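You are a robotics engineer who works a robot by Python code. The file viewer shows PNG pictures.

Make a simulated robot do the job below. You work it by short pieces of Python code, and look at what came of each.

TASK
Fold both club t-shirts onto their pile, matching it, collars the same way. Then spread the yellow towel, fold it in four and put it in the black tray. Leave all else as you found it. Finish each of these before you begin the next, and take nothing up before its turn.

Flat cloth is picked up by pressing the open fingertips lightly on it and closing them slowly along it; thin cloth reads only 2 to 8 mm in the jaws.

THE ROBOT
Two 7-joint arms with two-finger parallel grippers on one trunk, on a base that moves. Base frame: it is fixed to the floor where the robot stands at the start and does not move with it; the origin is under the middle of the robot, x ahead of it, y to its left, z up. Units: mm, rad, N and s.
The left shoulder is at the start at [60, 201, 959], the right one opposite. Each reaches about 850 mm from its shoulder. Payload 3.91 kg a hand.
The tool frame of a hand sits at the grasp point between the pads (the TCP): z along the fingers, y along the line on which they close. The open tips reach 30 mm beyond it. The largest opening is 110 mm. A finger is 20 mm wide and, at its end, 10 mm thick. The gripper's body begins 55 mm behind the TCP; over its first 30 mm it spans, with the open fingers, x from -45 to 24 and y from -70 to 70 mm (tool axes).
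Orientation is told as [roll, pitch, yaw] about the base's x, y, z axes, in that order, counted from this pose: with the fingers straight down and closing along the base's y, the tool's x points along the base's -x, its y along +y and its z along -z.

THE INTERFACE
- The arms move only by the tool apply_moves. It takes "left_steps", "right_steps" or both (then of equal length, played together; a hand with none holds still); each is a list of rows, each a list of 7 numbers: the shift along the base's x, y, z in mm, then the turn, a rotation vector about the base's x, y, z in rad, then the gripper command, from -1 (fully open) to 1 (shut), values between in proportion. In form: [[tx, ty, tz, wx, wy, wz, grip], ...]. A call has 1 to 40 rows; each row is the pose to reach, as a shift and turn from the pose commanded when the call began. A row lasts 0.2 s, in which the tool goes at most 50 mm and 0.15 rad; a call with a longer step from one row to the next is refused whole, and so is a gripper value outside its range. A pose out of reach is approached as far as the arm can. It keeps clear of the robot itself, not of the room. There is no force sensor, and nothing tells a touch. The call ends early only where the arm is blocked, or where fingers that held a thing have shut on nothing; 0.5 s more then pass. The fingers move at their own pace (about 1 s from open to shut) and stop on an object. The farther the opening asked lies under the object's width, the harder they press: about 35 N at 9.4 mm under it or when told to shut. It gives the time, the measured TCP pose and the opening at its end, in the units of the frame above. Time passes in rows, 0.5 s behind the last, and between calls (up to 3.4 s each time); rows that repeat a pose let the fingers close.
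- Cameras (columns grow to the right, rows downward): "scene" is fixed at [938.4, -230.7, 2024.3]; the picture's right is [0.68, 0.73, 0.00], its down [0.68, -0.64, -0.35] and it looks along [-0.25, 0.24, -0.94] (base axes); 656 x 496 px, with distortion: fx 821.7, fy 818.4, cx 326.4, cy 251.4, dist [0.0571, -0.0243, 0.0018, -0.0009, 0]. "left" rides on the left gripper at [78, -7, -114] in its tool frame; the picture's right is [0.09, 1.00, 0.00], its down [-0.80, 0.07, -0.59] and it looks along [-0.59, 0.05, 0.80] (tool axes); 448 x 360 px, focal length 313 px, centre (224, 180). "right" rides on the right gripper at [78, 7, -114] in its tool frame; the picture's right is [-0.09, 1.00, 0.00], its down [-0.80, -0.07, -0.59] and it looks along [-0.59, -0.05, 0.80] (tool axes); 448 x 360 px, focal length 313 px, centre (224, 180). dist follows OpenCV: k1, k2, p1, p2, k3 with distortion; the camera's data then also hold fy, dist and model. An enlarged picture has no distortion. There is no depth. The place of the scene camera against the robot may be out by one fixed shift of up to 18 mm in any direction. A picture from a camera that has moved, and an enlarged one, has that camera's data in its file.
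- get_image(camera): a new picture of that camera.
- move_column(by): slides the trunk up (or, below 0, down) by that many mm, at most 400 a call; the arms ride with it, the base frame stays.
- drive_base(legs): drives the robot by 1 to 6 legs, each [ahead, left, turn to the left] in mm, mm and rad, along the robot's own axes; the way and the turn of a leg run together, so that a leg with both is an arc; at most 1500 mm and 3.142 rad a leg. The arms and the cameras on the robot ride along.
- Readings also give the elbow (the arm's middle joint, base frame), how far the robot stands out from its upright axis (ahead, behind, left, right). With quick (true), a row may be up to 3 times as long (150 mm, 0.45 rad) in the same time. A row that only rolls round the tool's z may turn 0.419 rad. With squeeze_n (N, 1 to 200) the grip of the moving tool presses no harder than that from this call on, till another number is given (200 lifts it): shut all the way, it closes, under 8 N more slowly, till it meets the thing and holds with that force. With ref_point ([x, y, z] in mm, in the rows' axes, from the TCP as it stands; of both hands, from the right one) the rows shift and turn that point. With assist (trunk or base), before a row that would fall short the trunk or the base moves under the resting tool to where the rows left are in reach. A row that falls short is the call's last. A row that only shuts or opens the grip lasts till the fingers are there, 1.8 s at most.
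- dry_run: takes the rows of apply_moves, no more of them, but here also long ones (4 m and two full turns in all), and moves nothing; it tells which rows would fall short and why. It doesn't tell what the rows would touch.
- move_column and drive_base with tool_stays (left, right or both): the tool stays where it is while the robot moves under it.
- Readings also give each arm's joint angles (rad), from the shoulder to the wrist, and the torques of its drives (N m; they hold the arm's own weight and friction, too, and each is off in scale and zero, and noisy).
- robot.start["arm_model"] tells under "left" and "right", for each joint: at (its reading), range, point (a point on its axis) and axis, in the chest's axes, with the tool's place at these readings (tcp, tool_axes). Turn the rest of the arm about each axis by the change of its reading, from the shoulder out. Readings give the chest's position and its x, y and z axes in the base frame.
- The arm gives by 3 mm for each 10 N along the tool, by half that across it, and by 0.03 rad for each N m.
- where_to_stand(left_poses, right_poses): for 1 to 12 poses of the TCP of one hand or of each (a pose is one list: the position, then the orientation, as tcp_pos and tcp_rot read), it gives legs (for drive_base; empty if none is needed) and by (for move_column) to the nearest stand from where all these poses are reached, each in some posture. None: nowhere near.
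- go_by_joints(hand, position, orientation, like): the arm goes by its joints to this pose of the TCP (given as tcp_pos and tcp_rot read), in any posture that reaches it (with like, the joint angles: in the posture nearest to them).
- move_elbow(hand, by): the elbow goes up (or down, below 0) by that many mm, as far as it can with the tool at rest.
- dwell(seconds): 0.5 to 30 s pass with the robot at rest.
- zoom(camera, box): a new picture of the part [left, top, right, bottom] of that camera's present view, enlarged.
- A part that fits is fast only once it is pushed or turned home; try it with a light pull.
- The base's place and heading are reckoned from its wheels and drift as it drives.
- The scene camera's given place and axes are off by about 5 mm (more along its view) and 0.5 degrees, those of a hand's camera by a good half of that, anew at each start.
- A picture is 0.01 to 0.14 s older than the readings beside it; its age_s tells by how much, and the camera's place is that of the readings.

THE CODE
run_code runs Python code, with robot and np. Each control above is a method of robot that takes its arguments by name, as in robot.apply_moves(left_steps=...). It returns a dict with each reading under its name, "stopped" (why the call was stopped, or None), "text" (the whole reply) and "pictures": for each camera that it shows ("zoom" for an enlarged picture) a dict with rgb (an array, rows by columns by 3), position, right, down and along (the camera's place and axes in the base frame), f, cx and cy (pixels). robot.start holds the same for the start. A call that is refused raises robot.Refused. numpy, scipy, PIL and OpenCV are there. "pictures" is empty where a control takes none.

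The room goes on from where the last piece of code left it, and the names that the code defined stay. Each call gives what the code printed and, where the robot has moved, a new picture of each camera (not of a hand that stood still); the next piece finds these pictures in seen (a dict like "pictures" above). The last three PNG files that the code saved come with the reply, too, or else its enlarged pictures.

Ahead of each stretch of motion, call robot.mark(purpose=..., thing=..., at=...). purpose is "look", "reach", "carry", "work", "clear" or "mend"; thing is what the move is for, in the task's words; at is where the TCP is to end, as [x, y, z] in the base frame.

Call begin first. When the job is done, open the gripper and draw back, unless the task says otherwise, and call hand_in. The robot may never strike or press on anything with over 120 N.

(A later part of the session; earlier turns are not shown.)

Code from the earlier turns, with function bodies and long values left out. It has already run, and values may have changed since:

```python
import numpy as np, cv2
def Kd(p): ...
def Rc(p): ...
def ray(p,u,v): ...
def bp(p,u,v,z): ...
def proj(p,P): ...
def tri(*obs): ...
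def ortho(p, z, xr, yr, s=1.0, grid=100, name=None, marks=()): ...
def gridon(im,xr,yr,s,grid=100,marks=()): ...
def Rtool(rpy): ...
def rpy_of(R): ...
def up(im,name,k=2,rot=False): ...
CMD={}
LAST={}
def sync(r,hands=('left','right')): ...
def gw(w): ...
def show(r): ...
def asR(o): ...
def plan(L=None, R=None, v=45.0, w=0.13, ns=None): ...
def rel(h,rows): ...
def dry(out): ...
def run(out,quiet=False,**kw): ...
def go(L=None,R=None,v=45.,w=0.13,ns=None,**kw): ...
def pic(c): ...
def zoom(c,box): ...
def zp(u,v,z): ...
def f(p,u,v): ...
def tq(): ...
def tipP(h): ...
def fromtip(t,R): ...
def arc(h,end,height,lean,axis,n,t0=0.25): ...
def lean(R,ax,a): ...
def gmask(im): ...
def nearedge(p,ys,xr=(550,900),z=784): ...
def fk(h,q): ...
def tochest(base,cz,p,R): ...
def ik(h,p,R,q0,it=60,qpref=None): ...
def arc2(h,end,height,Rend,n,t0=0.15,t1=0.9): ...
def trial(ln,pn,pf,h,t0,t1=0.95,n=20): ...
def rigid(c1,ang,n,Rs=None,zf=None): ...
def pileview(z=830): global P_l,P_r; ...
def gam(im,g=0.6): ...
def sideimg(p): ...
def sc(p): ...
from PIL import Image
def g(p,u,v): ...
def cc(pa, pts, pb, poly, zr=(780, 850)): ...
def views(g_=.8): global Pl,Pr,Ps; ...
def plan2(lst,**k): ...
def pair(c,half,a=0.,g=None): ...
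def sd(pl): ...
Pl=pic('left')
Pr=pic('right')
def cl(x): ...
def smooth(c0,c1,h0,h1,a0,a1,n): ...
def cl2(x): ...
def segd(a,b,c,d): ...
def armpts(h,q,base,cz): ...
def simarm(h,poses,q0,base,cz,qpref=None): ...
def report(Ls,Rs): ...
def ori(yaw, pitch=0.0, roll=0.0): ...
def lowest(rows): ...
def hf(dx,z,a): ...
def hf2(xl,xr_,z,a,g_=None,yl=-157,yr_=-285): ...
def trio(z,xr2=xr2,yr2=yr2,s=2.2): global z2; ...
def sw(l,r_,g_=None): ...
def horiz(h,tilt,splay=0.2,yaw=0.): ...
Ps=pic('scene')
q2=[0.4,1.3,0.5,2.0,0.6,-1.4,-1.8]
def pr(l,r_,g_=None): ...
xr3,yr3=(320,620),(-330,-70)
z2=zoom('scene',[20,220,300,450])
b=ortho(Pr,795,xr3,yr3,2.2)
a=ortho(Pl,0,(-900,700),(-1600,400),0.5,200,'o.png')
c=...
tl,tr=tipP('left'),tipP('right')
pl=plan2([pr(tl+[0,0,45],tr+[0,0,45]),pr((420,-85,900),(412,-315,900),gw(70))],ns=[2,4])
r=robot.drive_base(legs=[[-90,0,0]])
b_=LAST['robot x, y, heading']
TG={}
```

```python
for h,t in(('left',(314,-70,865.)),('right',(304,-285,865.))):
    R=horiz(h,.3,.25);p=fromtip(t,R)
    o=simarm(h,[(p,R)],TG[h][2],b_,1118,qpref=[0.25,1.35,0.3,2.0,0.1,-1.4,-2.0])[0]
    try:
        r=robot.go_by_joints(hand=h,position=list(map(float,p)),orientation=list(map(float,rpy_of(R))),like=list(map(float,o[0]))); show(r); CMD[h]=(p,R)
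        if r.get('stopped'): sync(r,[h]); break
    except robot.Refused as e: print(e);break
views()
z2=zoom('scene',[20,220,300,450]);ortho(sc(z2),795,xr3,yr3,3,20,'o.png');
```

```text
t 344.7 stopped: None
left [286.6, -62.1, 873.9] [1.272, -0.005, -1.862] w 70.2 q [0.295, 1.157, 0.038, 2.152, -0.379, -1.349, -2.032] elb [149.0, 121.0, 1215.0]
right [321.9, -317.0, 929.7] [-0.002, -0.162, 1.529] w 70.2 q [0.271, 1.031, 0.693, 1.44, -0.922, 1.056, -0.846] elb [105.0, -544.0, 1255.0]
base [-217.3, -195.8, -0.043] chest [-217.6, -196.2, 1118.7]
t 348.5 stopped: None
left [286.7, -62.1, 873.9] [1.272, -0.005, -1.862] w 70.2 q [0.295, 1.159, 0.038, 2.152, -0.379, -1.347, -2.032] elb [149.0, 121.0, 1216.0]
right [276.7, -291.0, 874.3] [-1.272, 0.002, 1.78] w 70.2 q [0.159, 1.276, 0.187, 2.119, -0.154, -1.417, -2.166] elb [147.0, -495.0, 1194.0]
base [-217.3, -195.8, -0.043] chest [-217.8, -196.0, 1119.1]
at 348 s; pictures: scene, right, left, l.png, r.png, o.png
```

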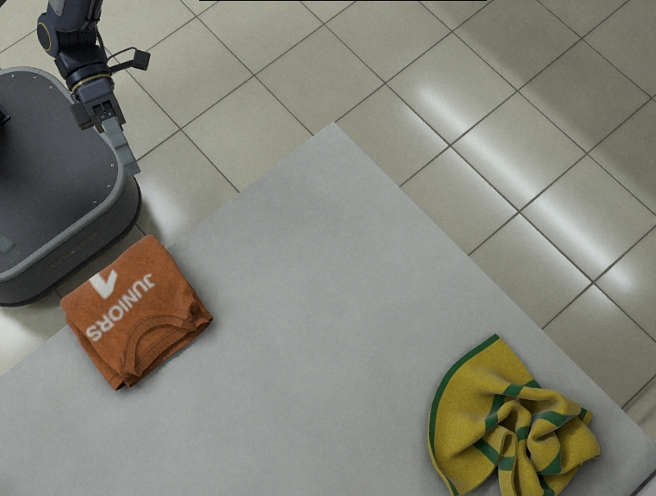

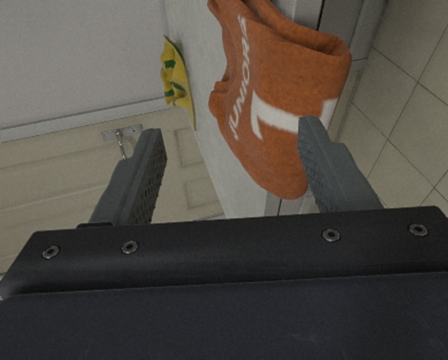

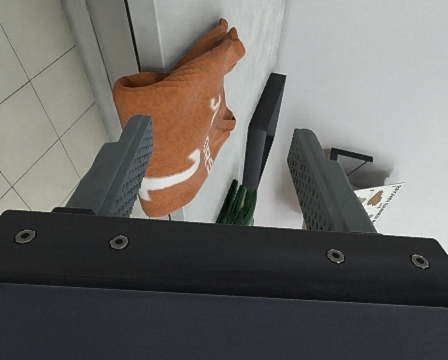

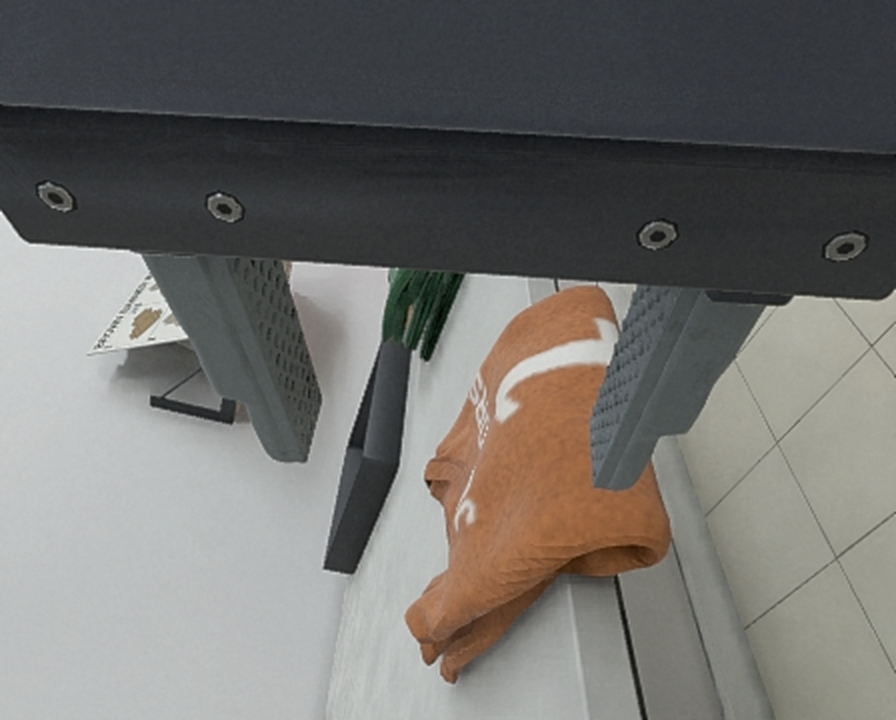

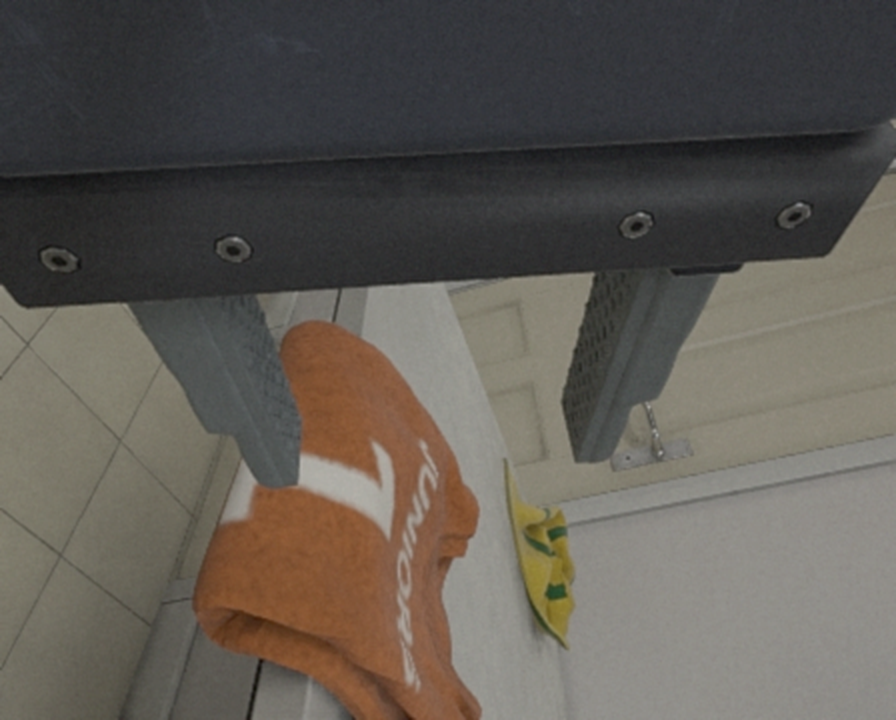

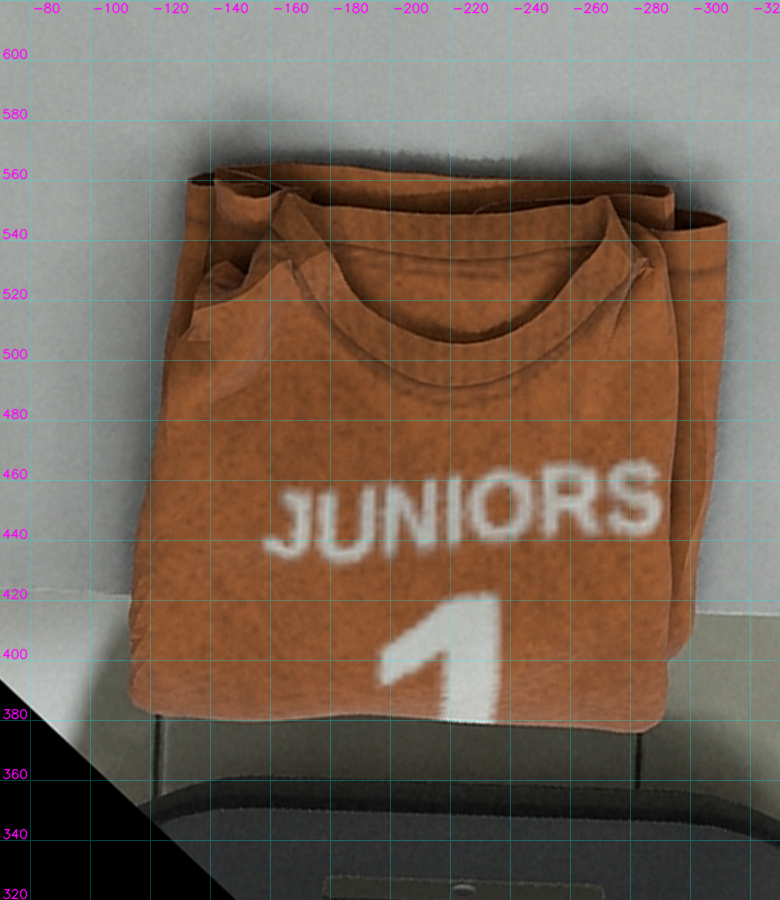

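```python
print('L corner',tri(f(Pl,660,555),f(Pr,305,325)))
print('R corner',tri(f(Pl,592,289),f(Pr,200,610)))
print('1 top',tri(f(Pl,498,378),f(Pr,392,537)),tri(f(Pl,510,420),f(Pr,372,443)))
def onplane(p,u,v,axis,val):
    o,r_=ray(*f(p,u,v)); return (o+r_*(val-o[axis])/r_[axis]).round(0)
for u,v in((668,530),(640,572),(575,574),(600,538),(510,555),(470,580)): print('L side',onplane(Pl,u,v,1,-114))
for u,v in((195,605),(215,643),(305,678),(240,612),(330,640),(400,690)): print('R side',onplane(Pr,u,v,1,-290))
print('edge L',bp(*f(Pl,570,600),780).round(0),bp(*f(Pl,580,700),780).round(0),'edge R',bp(*f(Pr,308,700),780).round(0),bp(*f(Pr,366,310),780).round(0))
print('slab bottom',onplane(Pl,620,600,0,415),onplane(Pr,258,680,0,405))
```

```text
L corner (array([ 379.06109909, -104.75607603,  758.04574848]), [1.9629067213606108, 1.9629067213605476])
R corner (array([ 363.38192376, -283.74719879,  756.97032249]), [0.8369089197476491, 0.8369089197478601])
1 top (array([ 411.92996643, -235.82760647,  805.40531272]), [1.9033588448028145, 1.9033588448026062]) (array([ 400.20678543, -190.15457867,  801.79578425]), [2.1986854192020835, 2.198685419201895])
L side [ 373. -114.  753.]
L side [ 402. -114.  750.]
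L side [ 412. -114.  775.]
L side [ 386. -114.  776.]
L side [ 408. -114.  807.]
L side [ 431. -114.  817.]
R side [ 349. -290.  765.]
R side [ 376. -290.  756.]
R side [ 415. -290.  772.]
R side [ 358. -290.  776.]
R side [ 388. -290.  795.]
R side [ 440. -290.  803.]
edge L [ 412. -101.  780.] [417. -63. 780.] edge R [ 406. -302.  780.] [414. -58. 780.]
slab bottom [ 415. -107.  754.] [ 405. -292.  758.]
at 348 s; pictures: none, as the robot has not moved
```

```python
HL=horiz('left',.06,.22);HR_=horiz('right',.06,.22)
def hz(l,r_,tilt=.06,g_=None,yaw=0.,splay=.22):
    Rl=horiz('left',tilt,splay,yaw);Rr=horiz('right',tilt,splay,yaw)
    return (fromtip(l,Rl),Rl,g_),(fromtip(r_,Rr),Rr,g_)
pl=plan2([hz((330,-124,790),(322,-263,790),.1,gw(96)),hz((350,-128,782),(343,-259,782),.06),hz((401,-141,782),(396,-251,782),.06)],ns=[4,1,4])
if sd(pl): run(pl)
views()
```

```text
9 rows OK
t 350.7 stopped: None
left [372.2, -132.9, 784.1] [1.506, -0.005, -1.836] w 95.9 q [0.22, 1.613, 0.086, 1.553, -0.401, -1.426, -2.0] elb [180.0, 53.0, 1081.0]
right [367.1, -255.8, 783.7] [-1.513, 0.0, 1.745] w 96.2 q [0.129, 1.679, 0.15, 1.501, -0.309, -1.436, -2.07] elb [163.0, -442.0, 1070.0]
base [-217.3, -195.8, -0.043] chest [-217.3, -196.1, 1119.4]
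at 351 s; pictures: scene, right, left, l.png, r.png
```

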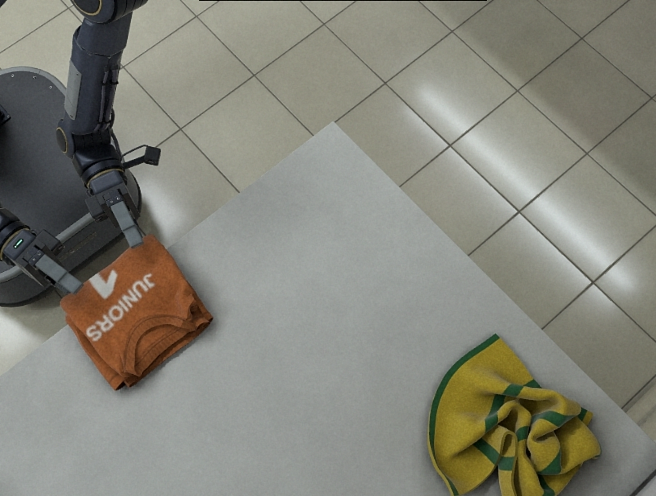

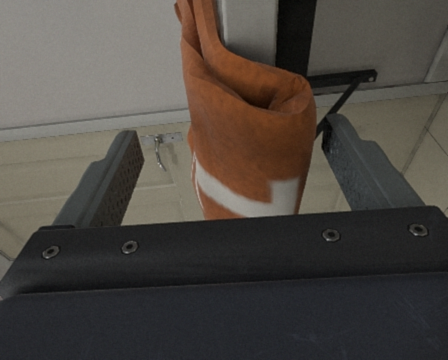

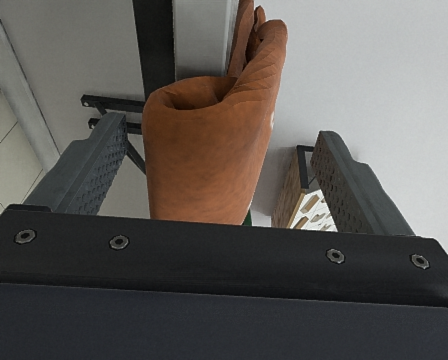

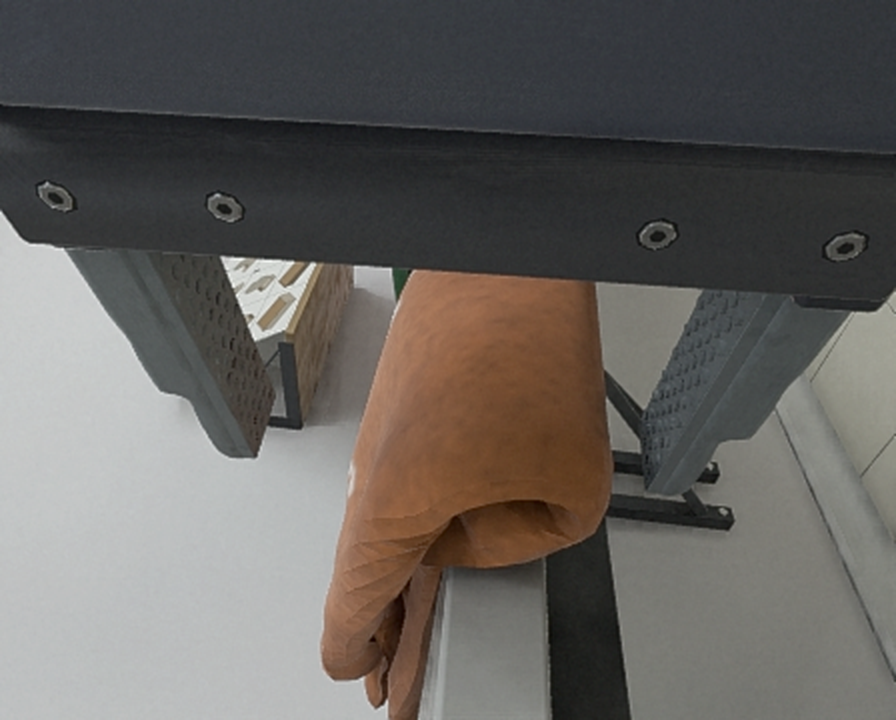

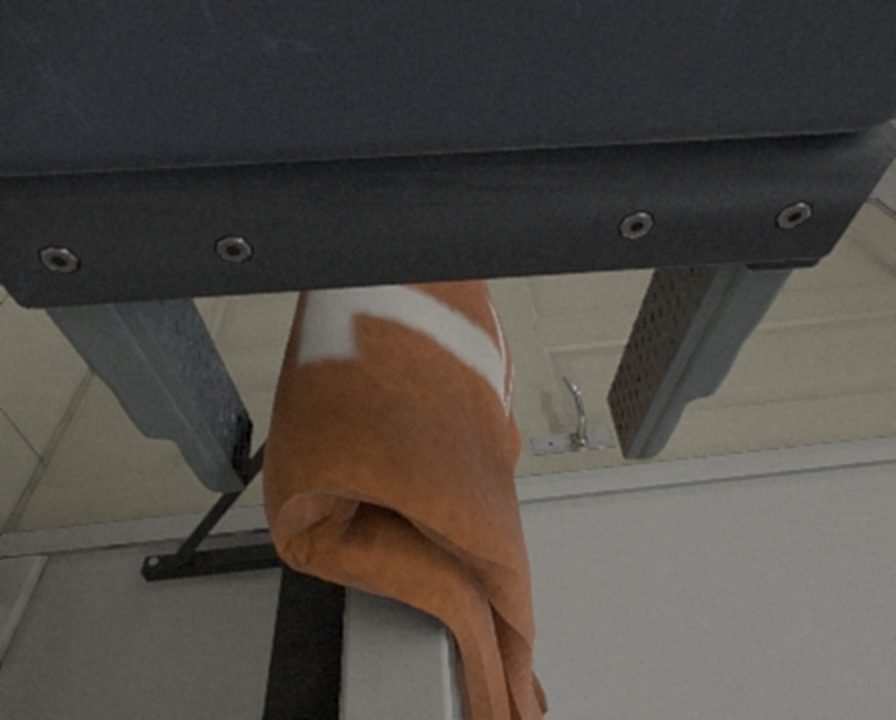

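```python
pl=plan2([hz((402,-141,793),(397,-251,793),.06,gw(88)),hz((401,-141,818),(396,-251,818),.06,gw(64))],ns=[2,4])
if sd(pl): run(pl)
views()
z2=zoom('scene',[20,220,300,450]);ortho(sc(z2),795,xr3,yr3,3,20,'o.png');
```

```text
6 rows OK
t 352.4 stopped: None
left [371.7, -133.0, 820.0] [1.51, 0.0, -1.836] w 64.0 q [0.215, 1.52, 0.119, 1.655, -0.38, -1.424, -2.039] elb [181.0, 62.0, 1112.0]
right [367.3, -255.8, 819.8] [-1.506, 0.0, 1.747] w 64.2 q [0.122, 1.581, 0.182, 1.607, -0.278, -1.431, -2.105] elb [165.0, -451.0, 1102.0]
base [-217.3, -195.8, -0.043] chest [-217.5, -195.8, 1119.8]
at 353 s; pictures: scene, right, left, l.png, r.png, o.png
```

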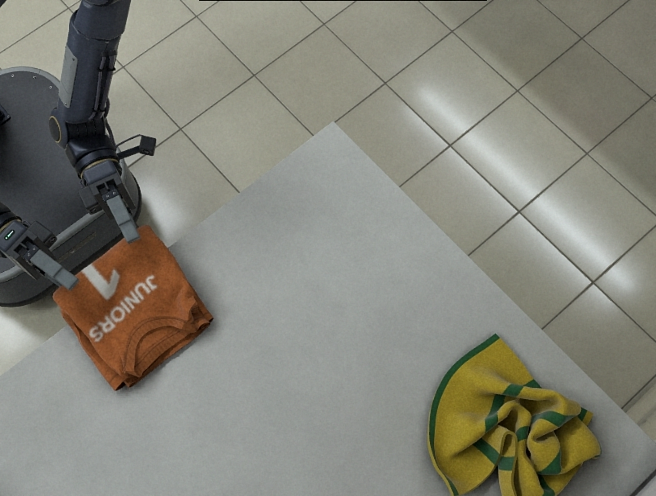

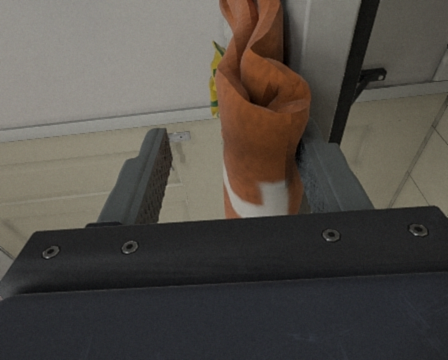

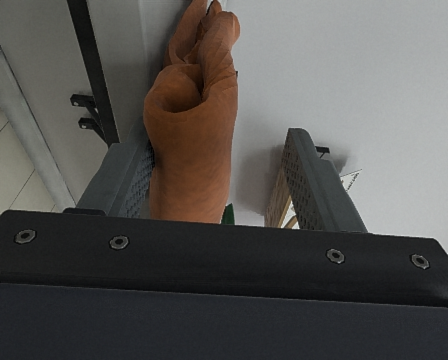

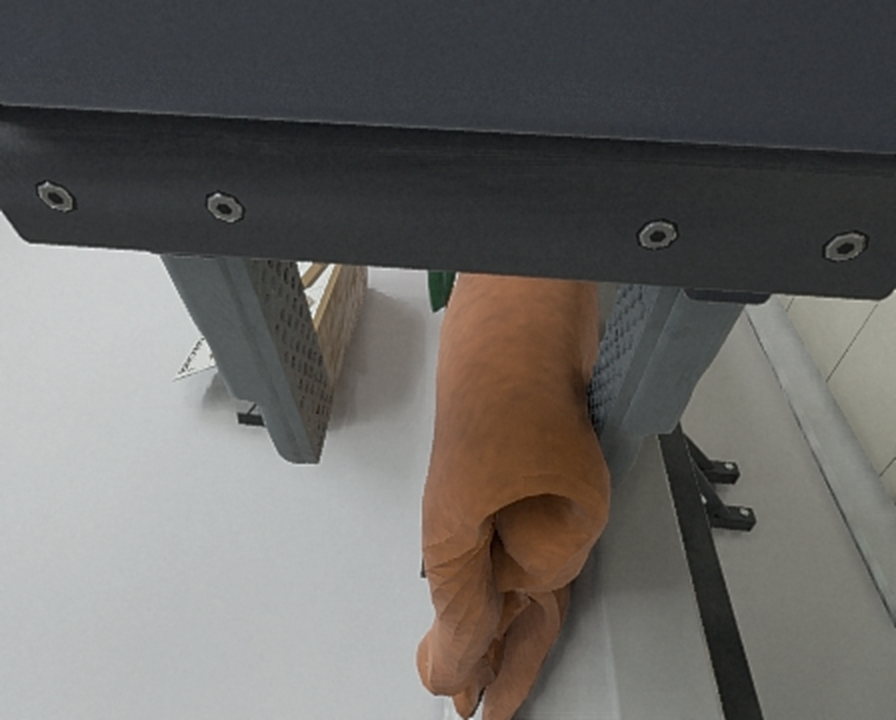

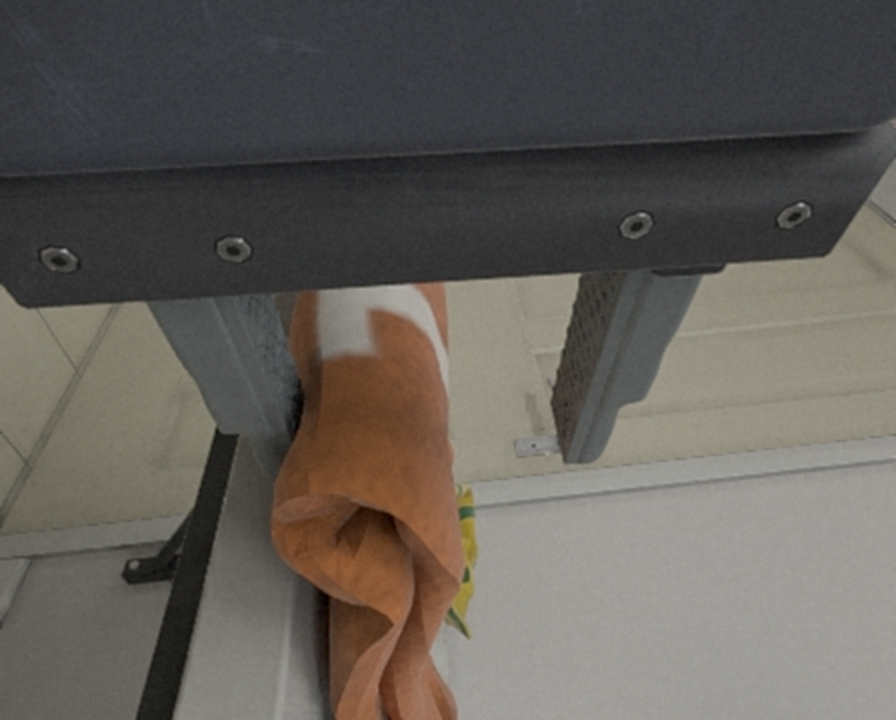

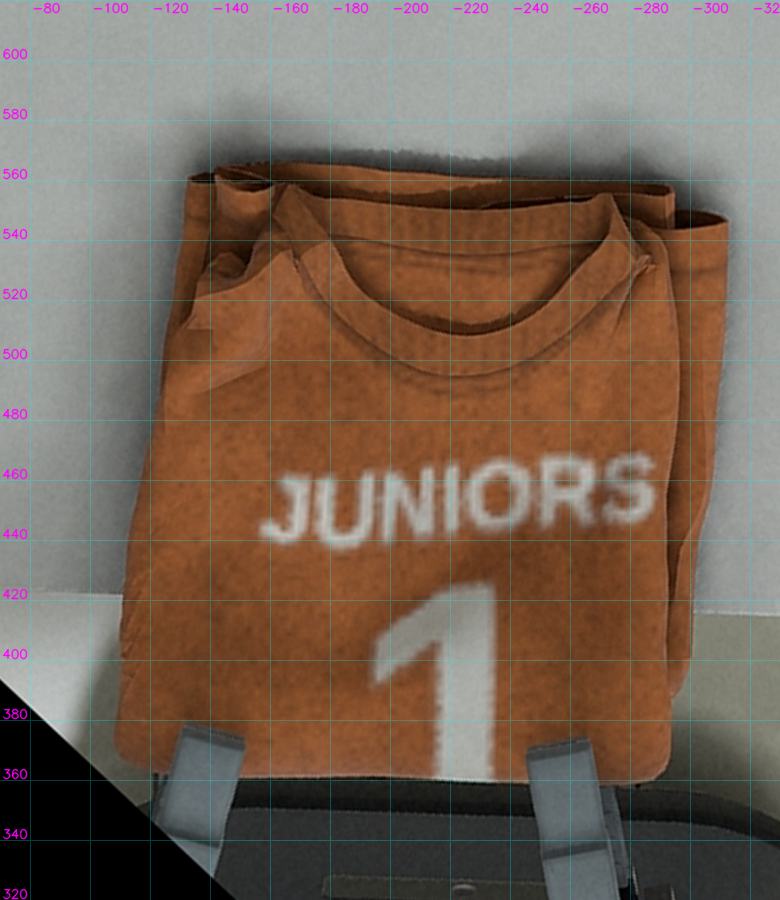

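```python
pl=plan2([hz((402,-141,794),(397,-251,794),.06,1.),hz((402,-141,800),(397,-251,800),.06,1.)],ns=[7,2])
if sd(pl): run(pl)
if min(LAST['left_gripper_width'],LAST['right_gripper_width'])>4:
    robot.mark(purpose='carry',thing='folded orange t-shirt, onto the pile',at=[465,-585,880])
    pl=plan2([hz((410,-141,850),(405,-251,850),0),hz((445,-143,930),(440,-253,930),-.15),hz((480,-144,1020),(475,-254,1020),-.3)],v=30)
    if sd(pl): run(pl)
views()
z2=zoom('scene',[20,200,300,450]);up(gam(z2['rgb'],.65),'s.png',2)
```

```text
9 rows OK
t 354.8 stopped: None
left [372.7, -133.2, 802.0] [1.506, -0.002, -1.838] w 8.1 q [0.216, 1.566, 0.103, 1.606, -0.391, -1.421, -2.021] elb [181.0, 58.0, 1097.0]
right [367.6, -255.7, 801.7] [-1.513, -0.002, 1.747] w 8.3 q [0.124, 1.632, 0.162, 1.553, -0.295, -1.436, -2.084] elb [164.0, -446.0, 1086.0]
base [-217.3, -195.8, -0.043] chest [-217.4, -196.1, 1119.6]
9 rows OK
t 357.1 stopped: None
left [452.6, -136.6, 1011.1] [1.866, -0.004, -1.834] w 7.8 q [0.134, 1.237, 0.213, 1.599, -0.407, -1.414, -1.983] elb [167.0, 68.0, 1208.0]
right [447.3, -258.7, 1011.1] [-1.867, -0.002, 1.749] w 8.3 q [0.047, 1.3, 0.257, 1.552, -0.326, -1.421, -2.061] elb [154.0, -459.0, 1199.0]
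base [-217.3, -195.8, -0.043] chest [-217.1, -196.1, 1119.0]
at 358 s; pictures: scene, right, left, l.png, r.png, s.png
```

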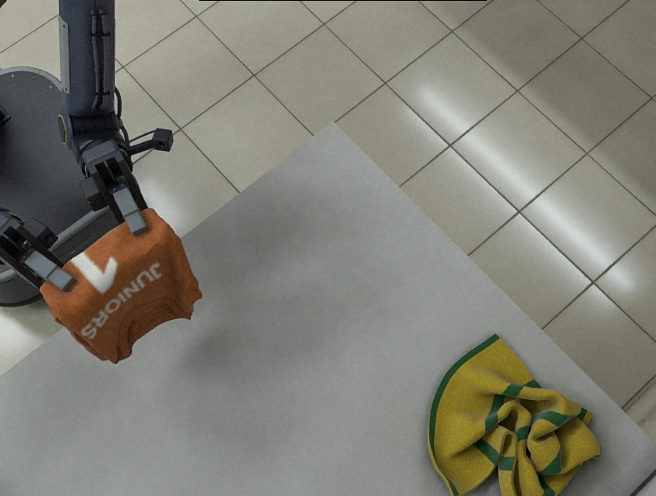

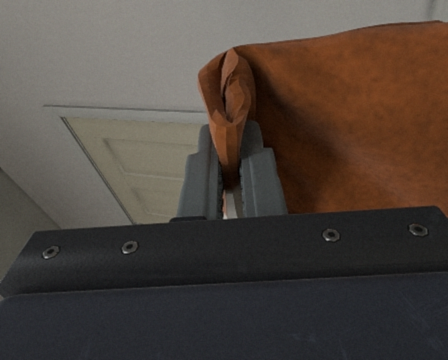

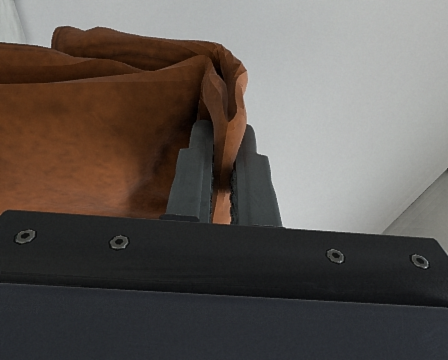

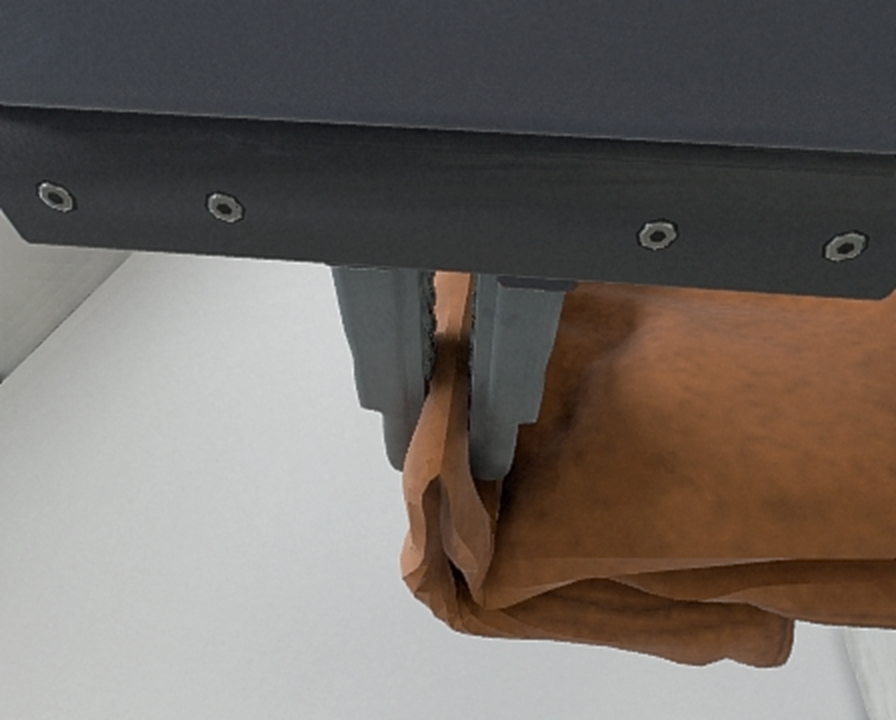

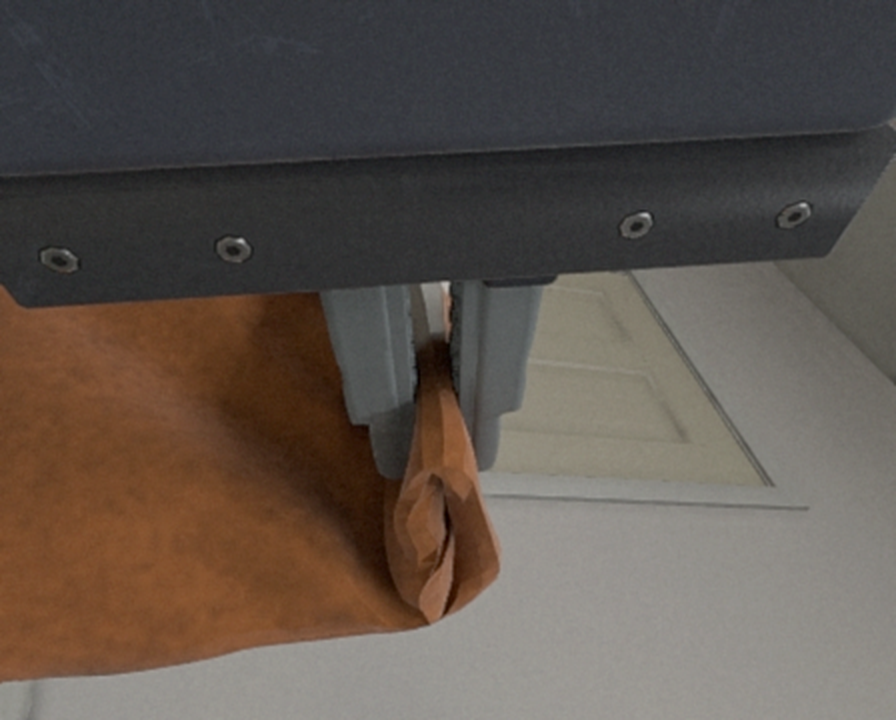

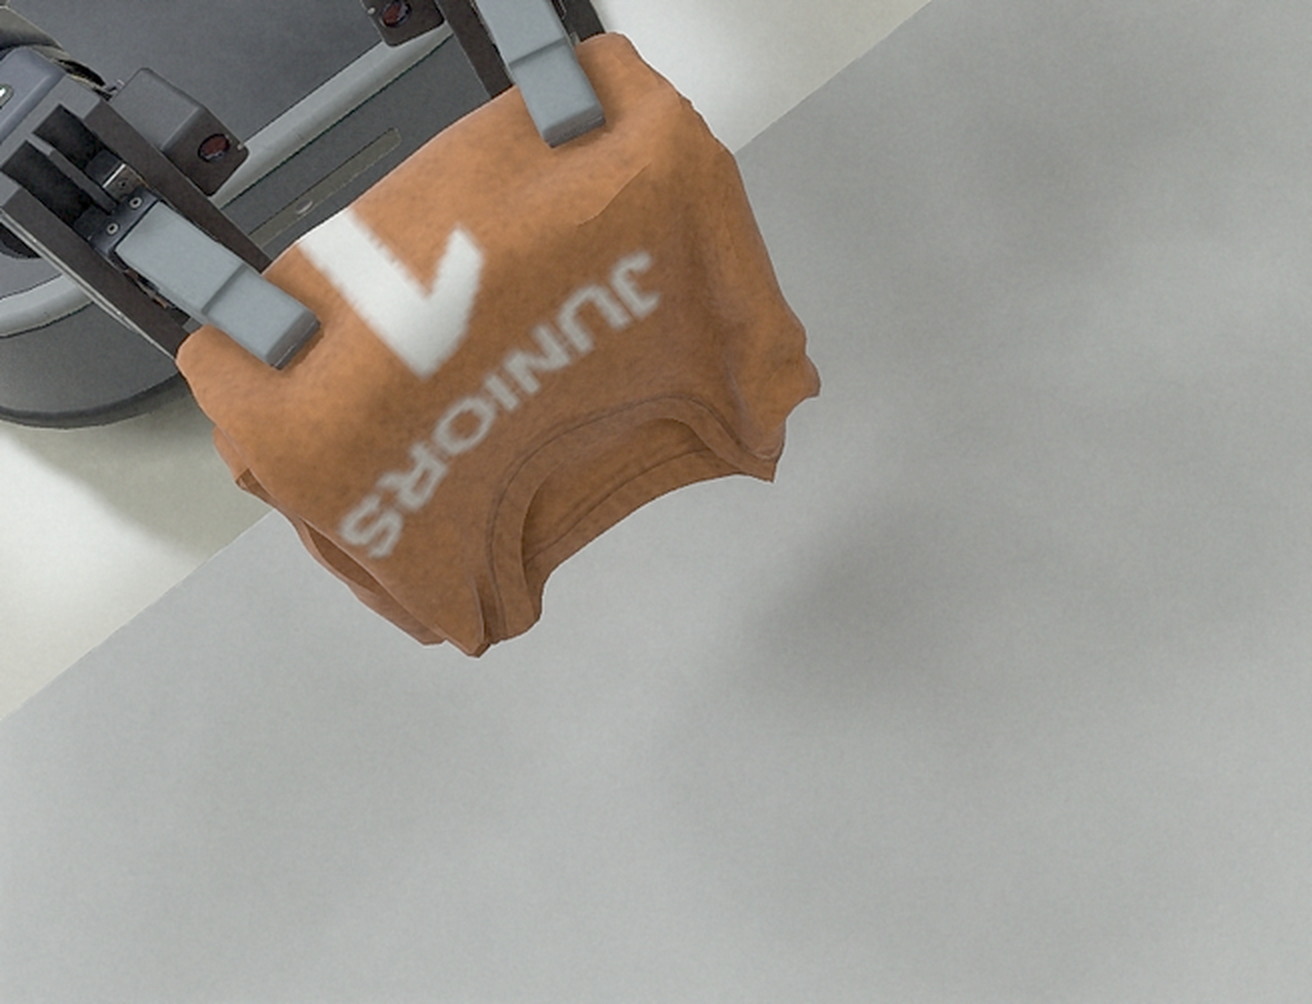

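```python
r=robot.drive_base(legs=[[83,-473,0.06]]);sync(r);show(r)
print(tipP('left'),tipP('right'))
views()
```

```text
t 363.7 stopped: None
left [527.8, -555.0, 1011.0] [1.866, -0.003, -1.761] w 7.8 q [0.134, 1.237, 0.213, 1.6, -0.407, -1.415, -1.983] elb [229.0, -372.0, 1208.0]
right [531.7, -677.1, 1010.8] [-1.866, -0.004, 1.82] w 8.3 q [0.049, 1.3, 0.257, 1.552, -0.326, -1.421, -2.061] elb [254.0, -898.0, 1199.0]
base [-138.8, -661.6, 0.03] chest [-135.4, -662.3, 1119.0]
[ 555.98961329 -560.40071094 1019.7280023 ] [ 559.52425899 -670.05492222 1019.52797175]
at 364 s; pictures: scene, right, left, l.png, r.png
```

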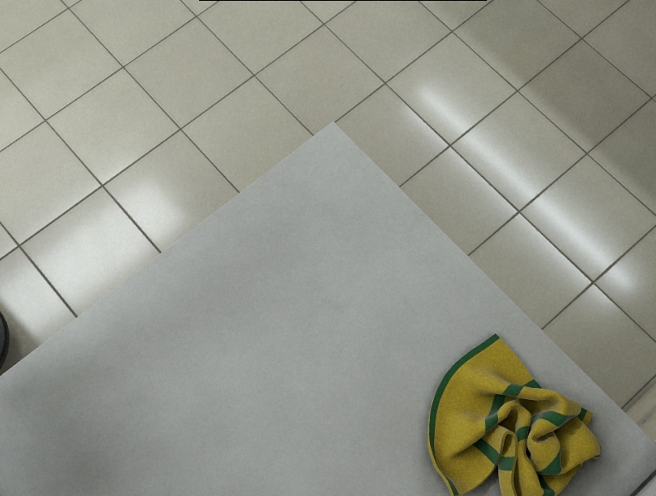

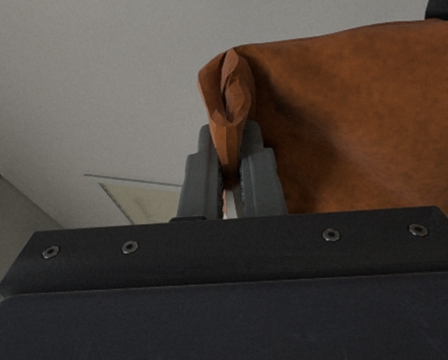

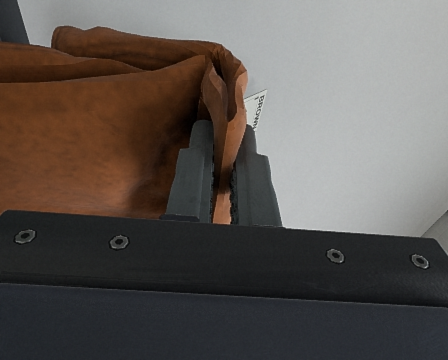

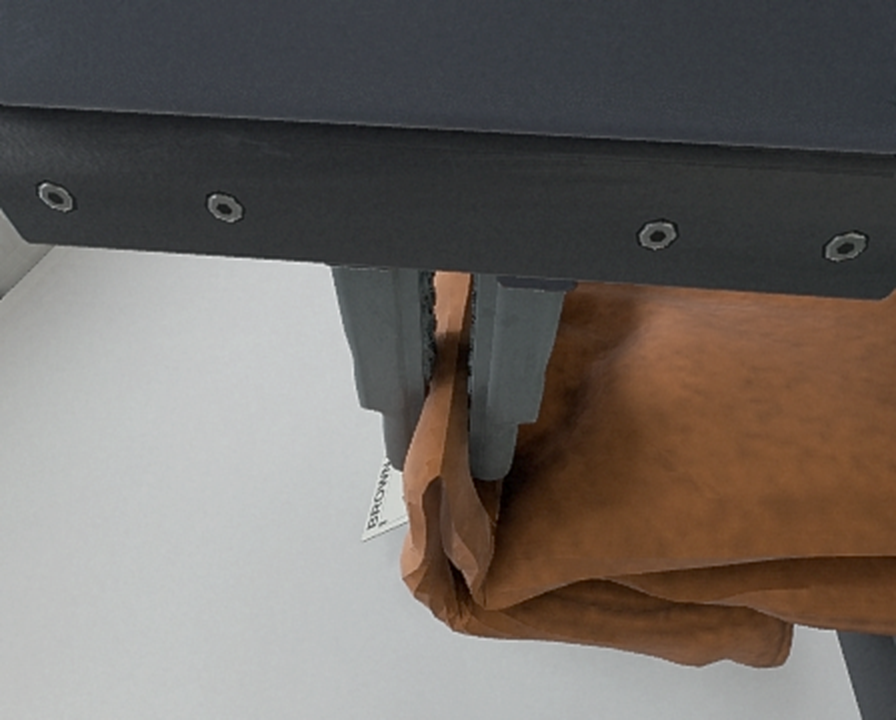

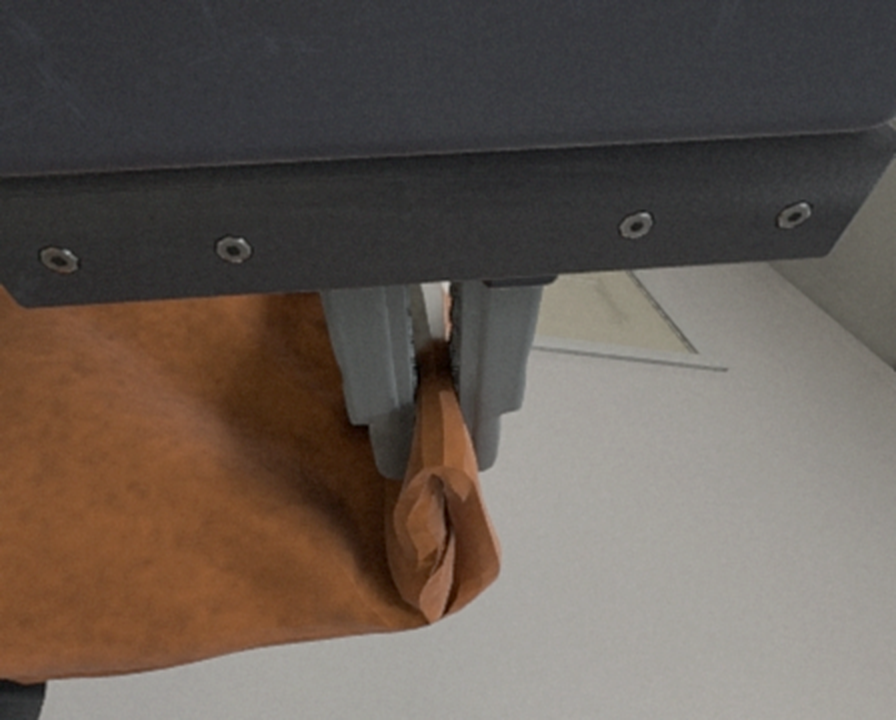

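```python
def hp(c,tilt,ang=0.02,g_=None):
    c=np.array(c,float);d=55*np.array([-np.sin(ang),np.cos(ang),0])
    return hz(c+d,c-d,tilt,g_,yaw=ang+.045)
pl=plan2([hp((590,-626,1028),.05),hp((625,-631,1030),.4)],v=20)
if sd(pl): run(pl)
views()
xr4,yr4=(420,720),(-780,-500)
def duo(z,s=2.6):
    a=ortho(Pl,z,xr4,yr4,s);b=ortho(Pr,z,xr4,yr4,s)
    Image.fromarray(np.hstack([gridon(gam(i,.6),xr4,yr4,s,20) for i in (a,b)])).save('o.png')
duo(845)
```

```text
6 rows OK
t 366.7 stopped: None
left [597.5, -570.5, 1042.1] [1.173, 0.0, -1.768] w 7.8 q [-0.147, 0.963, 0.042, 1.391, 0.305, -0.351, -2.227] elb [189.0, -423.0, 1315.0]
right [599.4, -692.0, 1041.9] [-1.178, 0.002, 1.815] w 8.1 q [-0.143, 0.984, 0.106, 1.386, 0.443, -0.4, -2.386] elb [207.0, -880.0, 1309.0]
base [-138.8, -661.7, 0.032] chest [-135.4, -662.3, 1119.2]
at 367 s; pictures: scene, right, left, l.png, r.png, o.png
```

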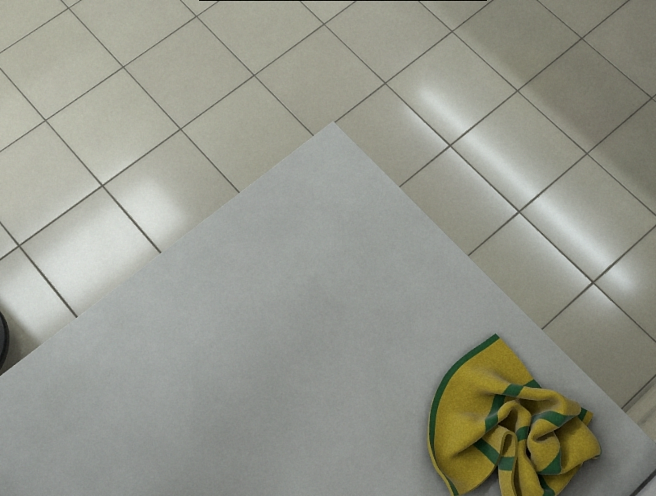

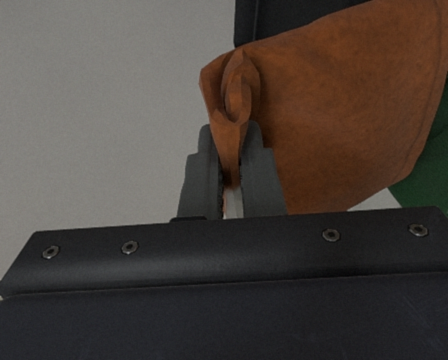

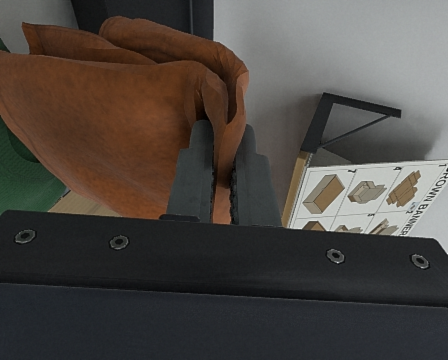

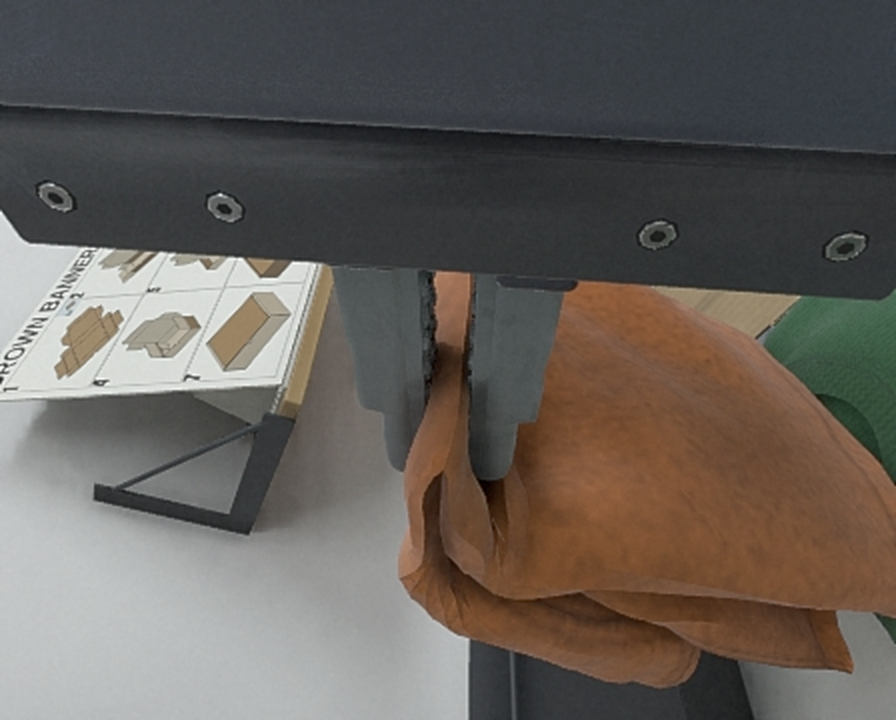

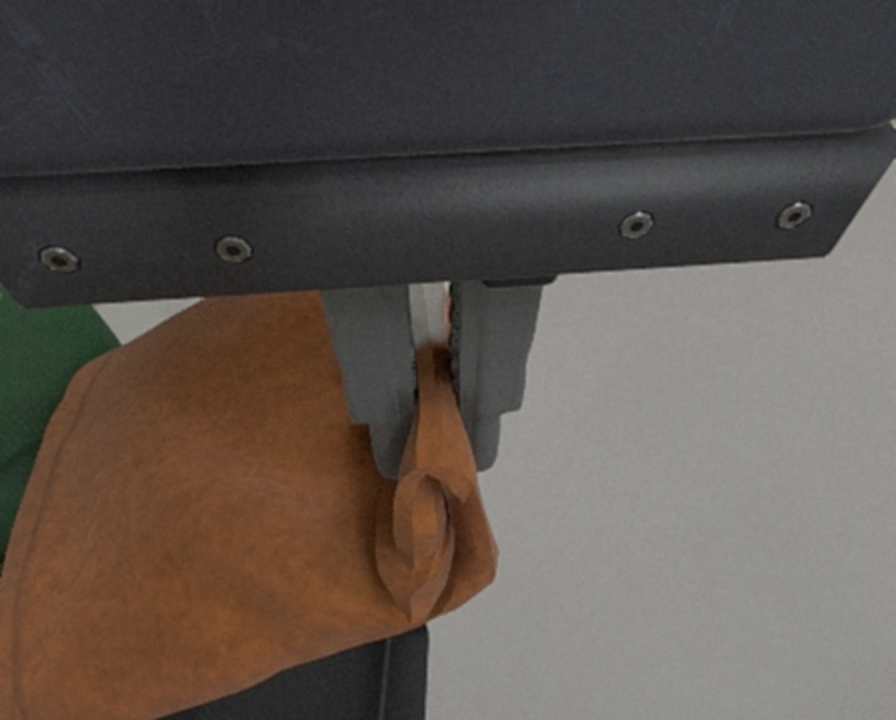

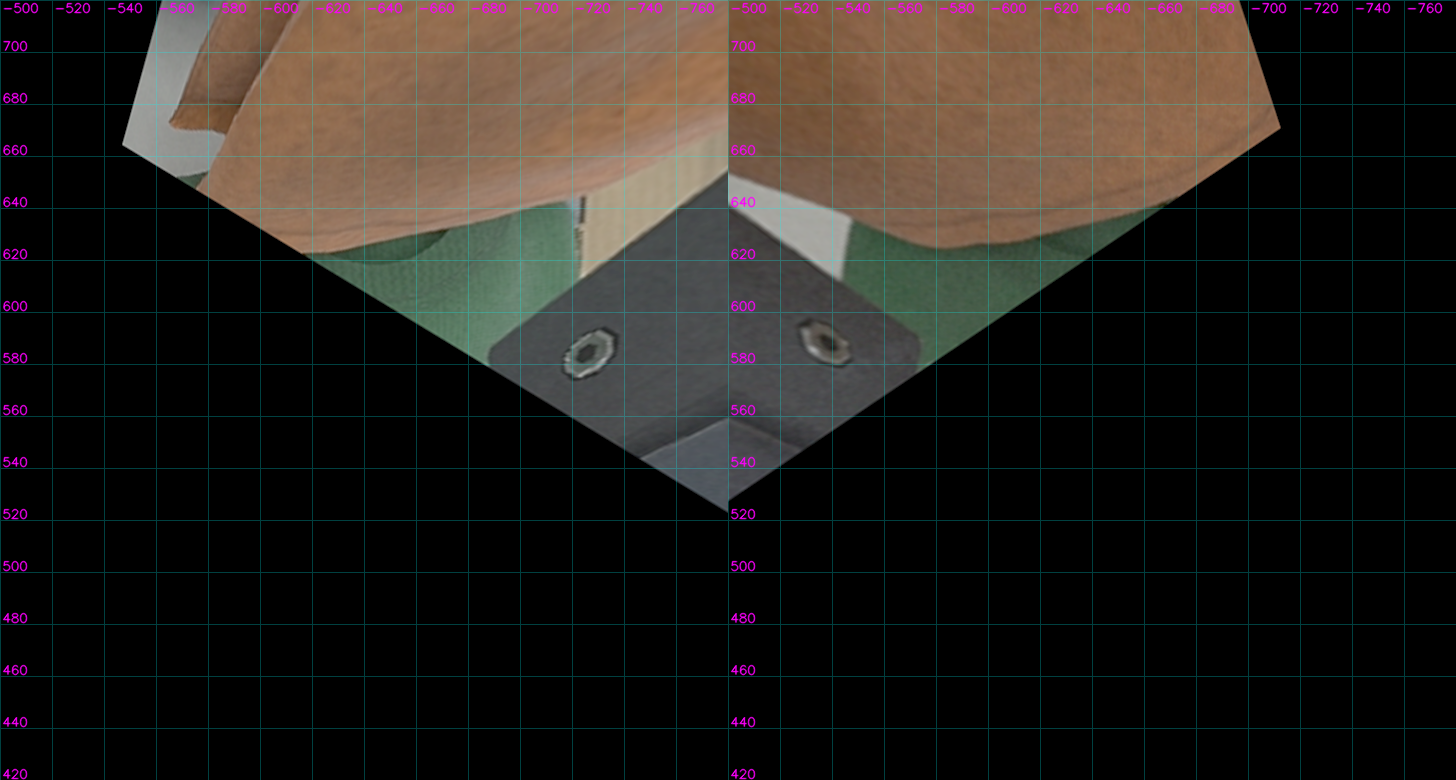

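```python
import inspect
views()
up(gam(Ps['rgb'],.8),'s.png',2,False)
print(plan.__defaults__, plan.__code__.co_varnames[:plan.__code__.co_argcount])
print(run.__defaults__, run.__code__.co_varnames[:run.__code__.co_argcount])
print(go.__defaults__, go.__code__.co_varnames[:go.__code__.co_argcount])
print(gw(30),gw(110),gw(0))
```

```text
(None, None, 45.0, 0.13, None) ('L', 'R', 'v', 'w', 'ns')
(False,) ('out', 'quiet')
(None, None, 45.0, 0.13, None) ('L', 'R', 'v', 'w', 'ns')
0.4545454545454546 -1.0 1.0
at 368 s; pictures: l.png, r.png, s.png
```

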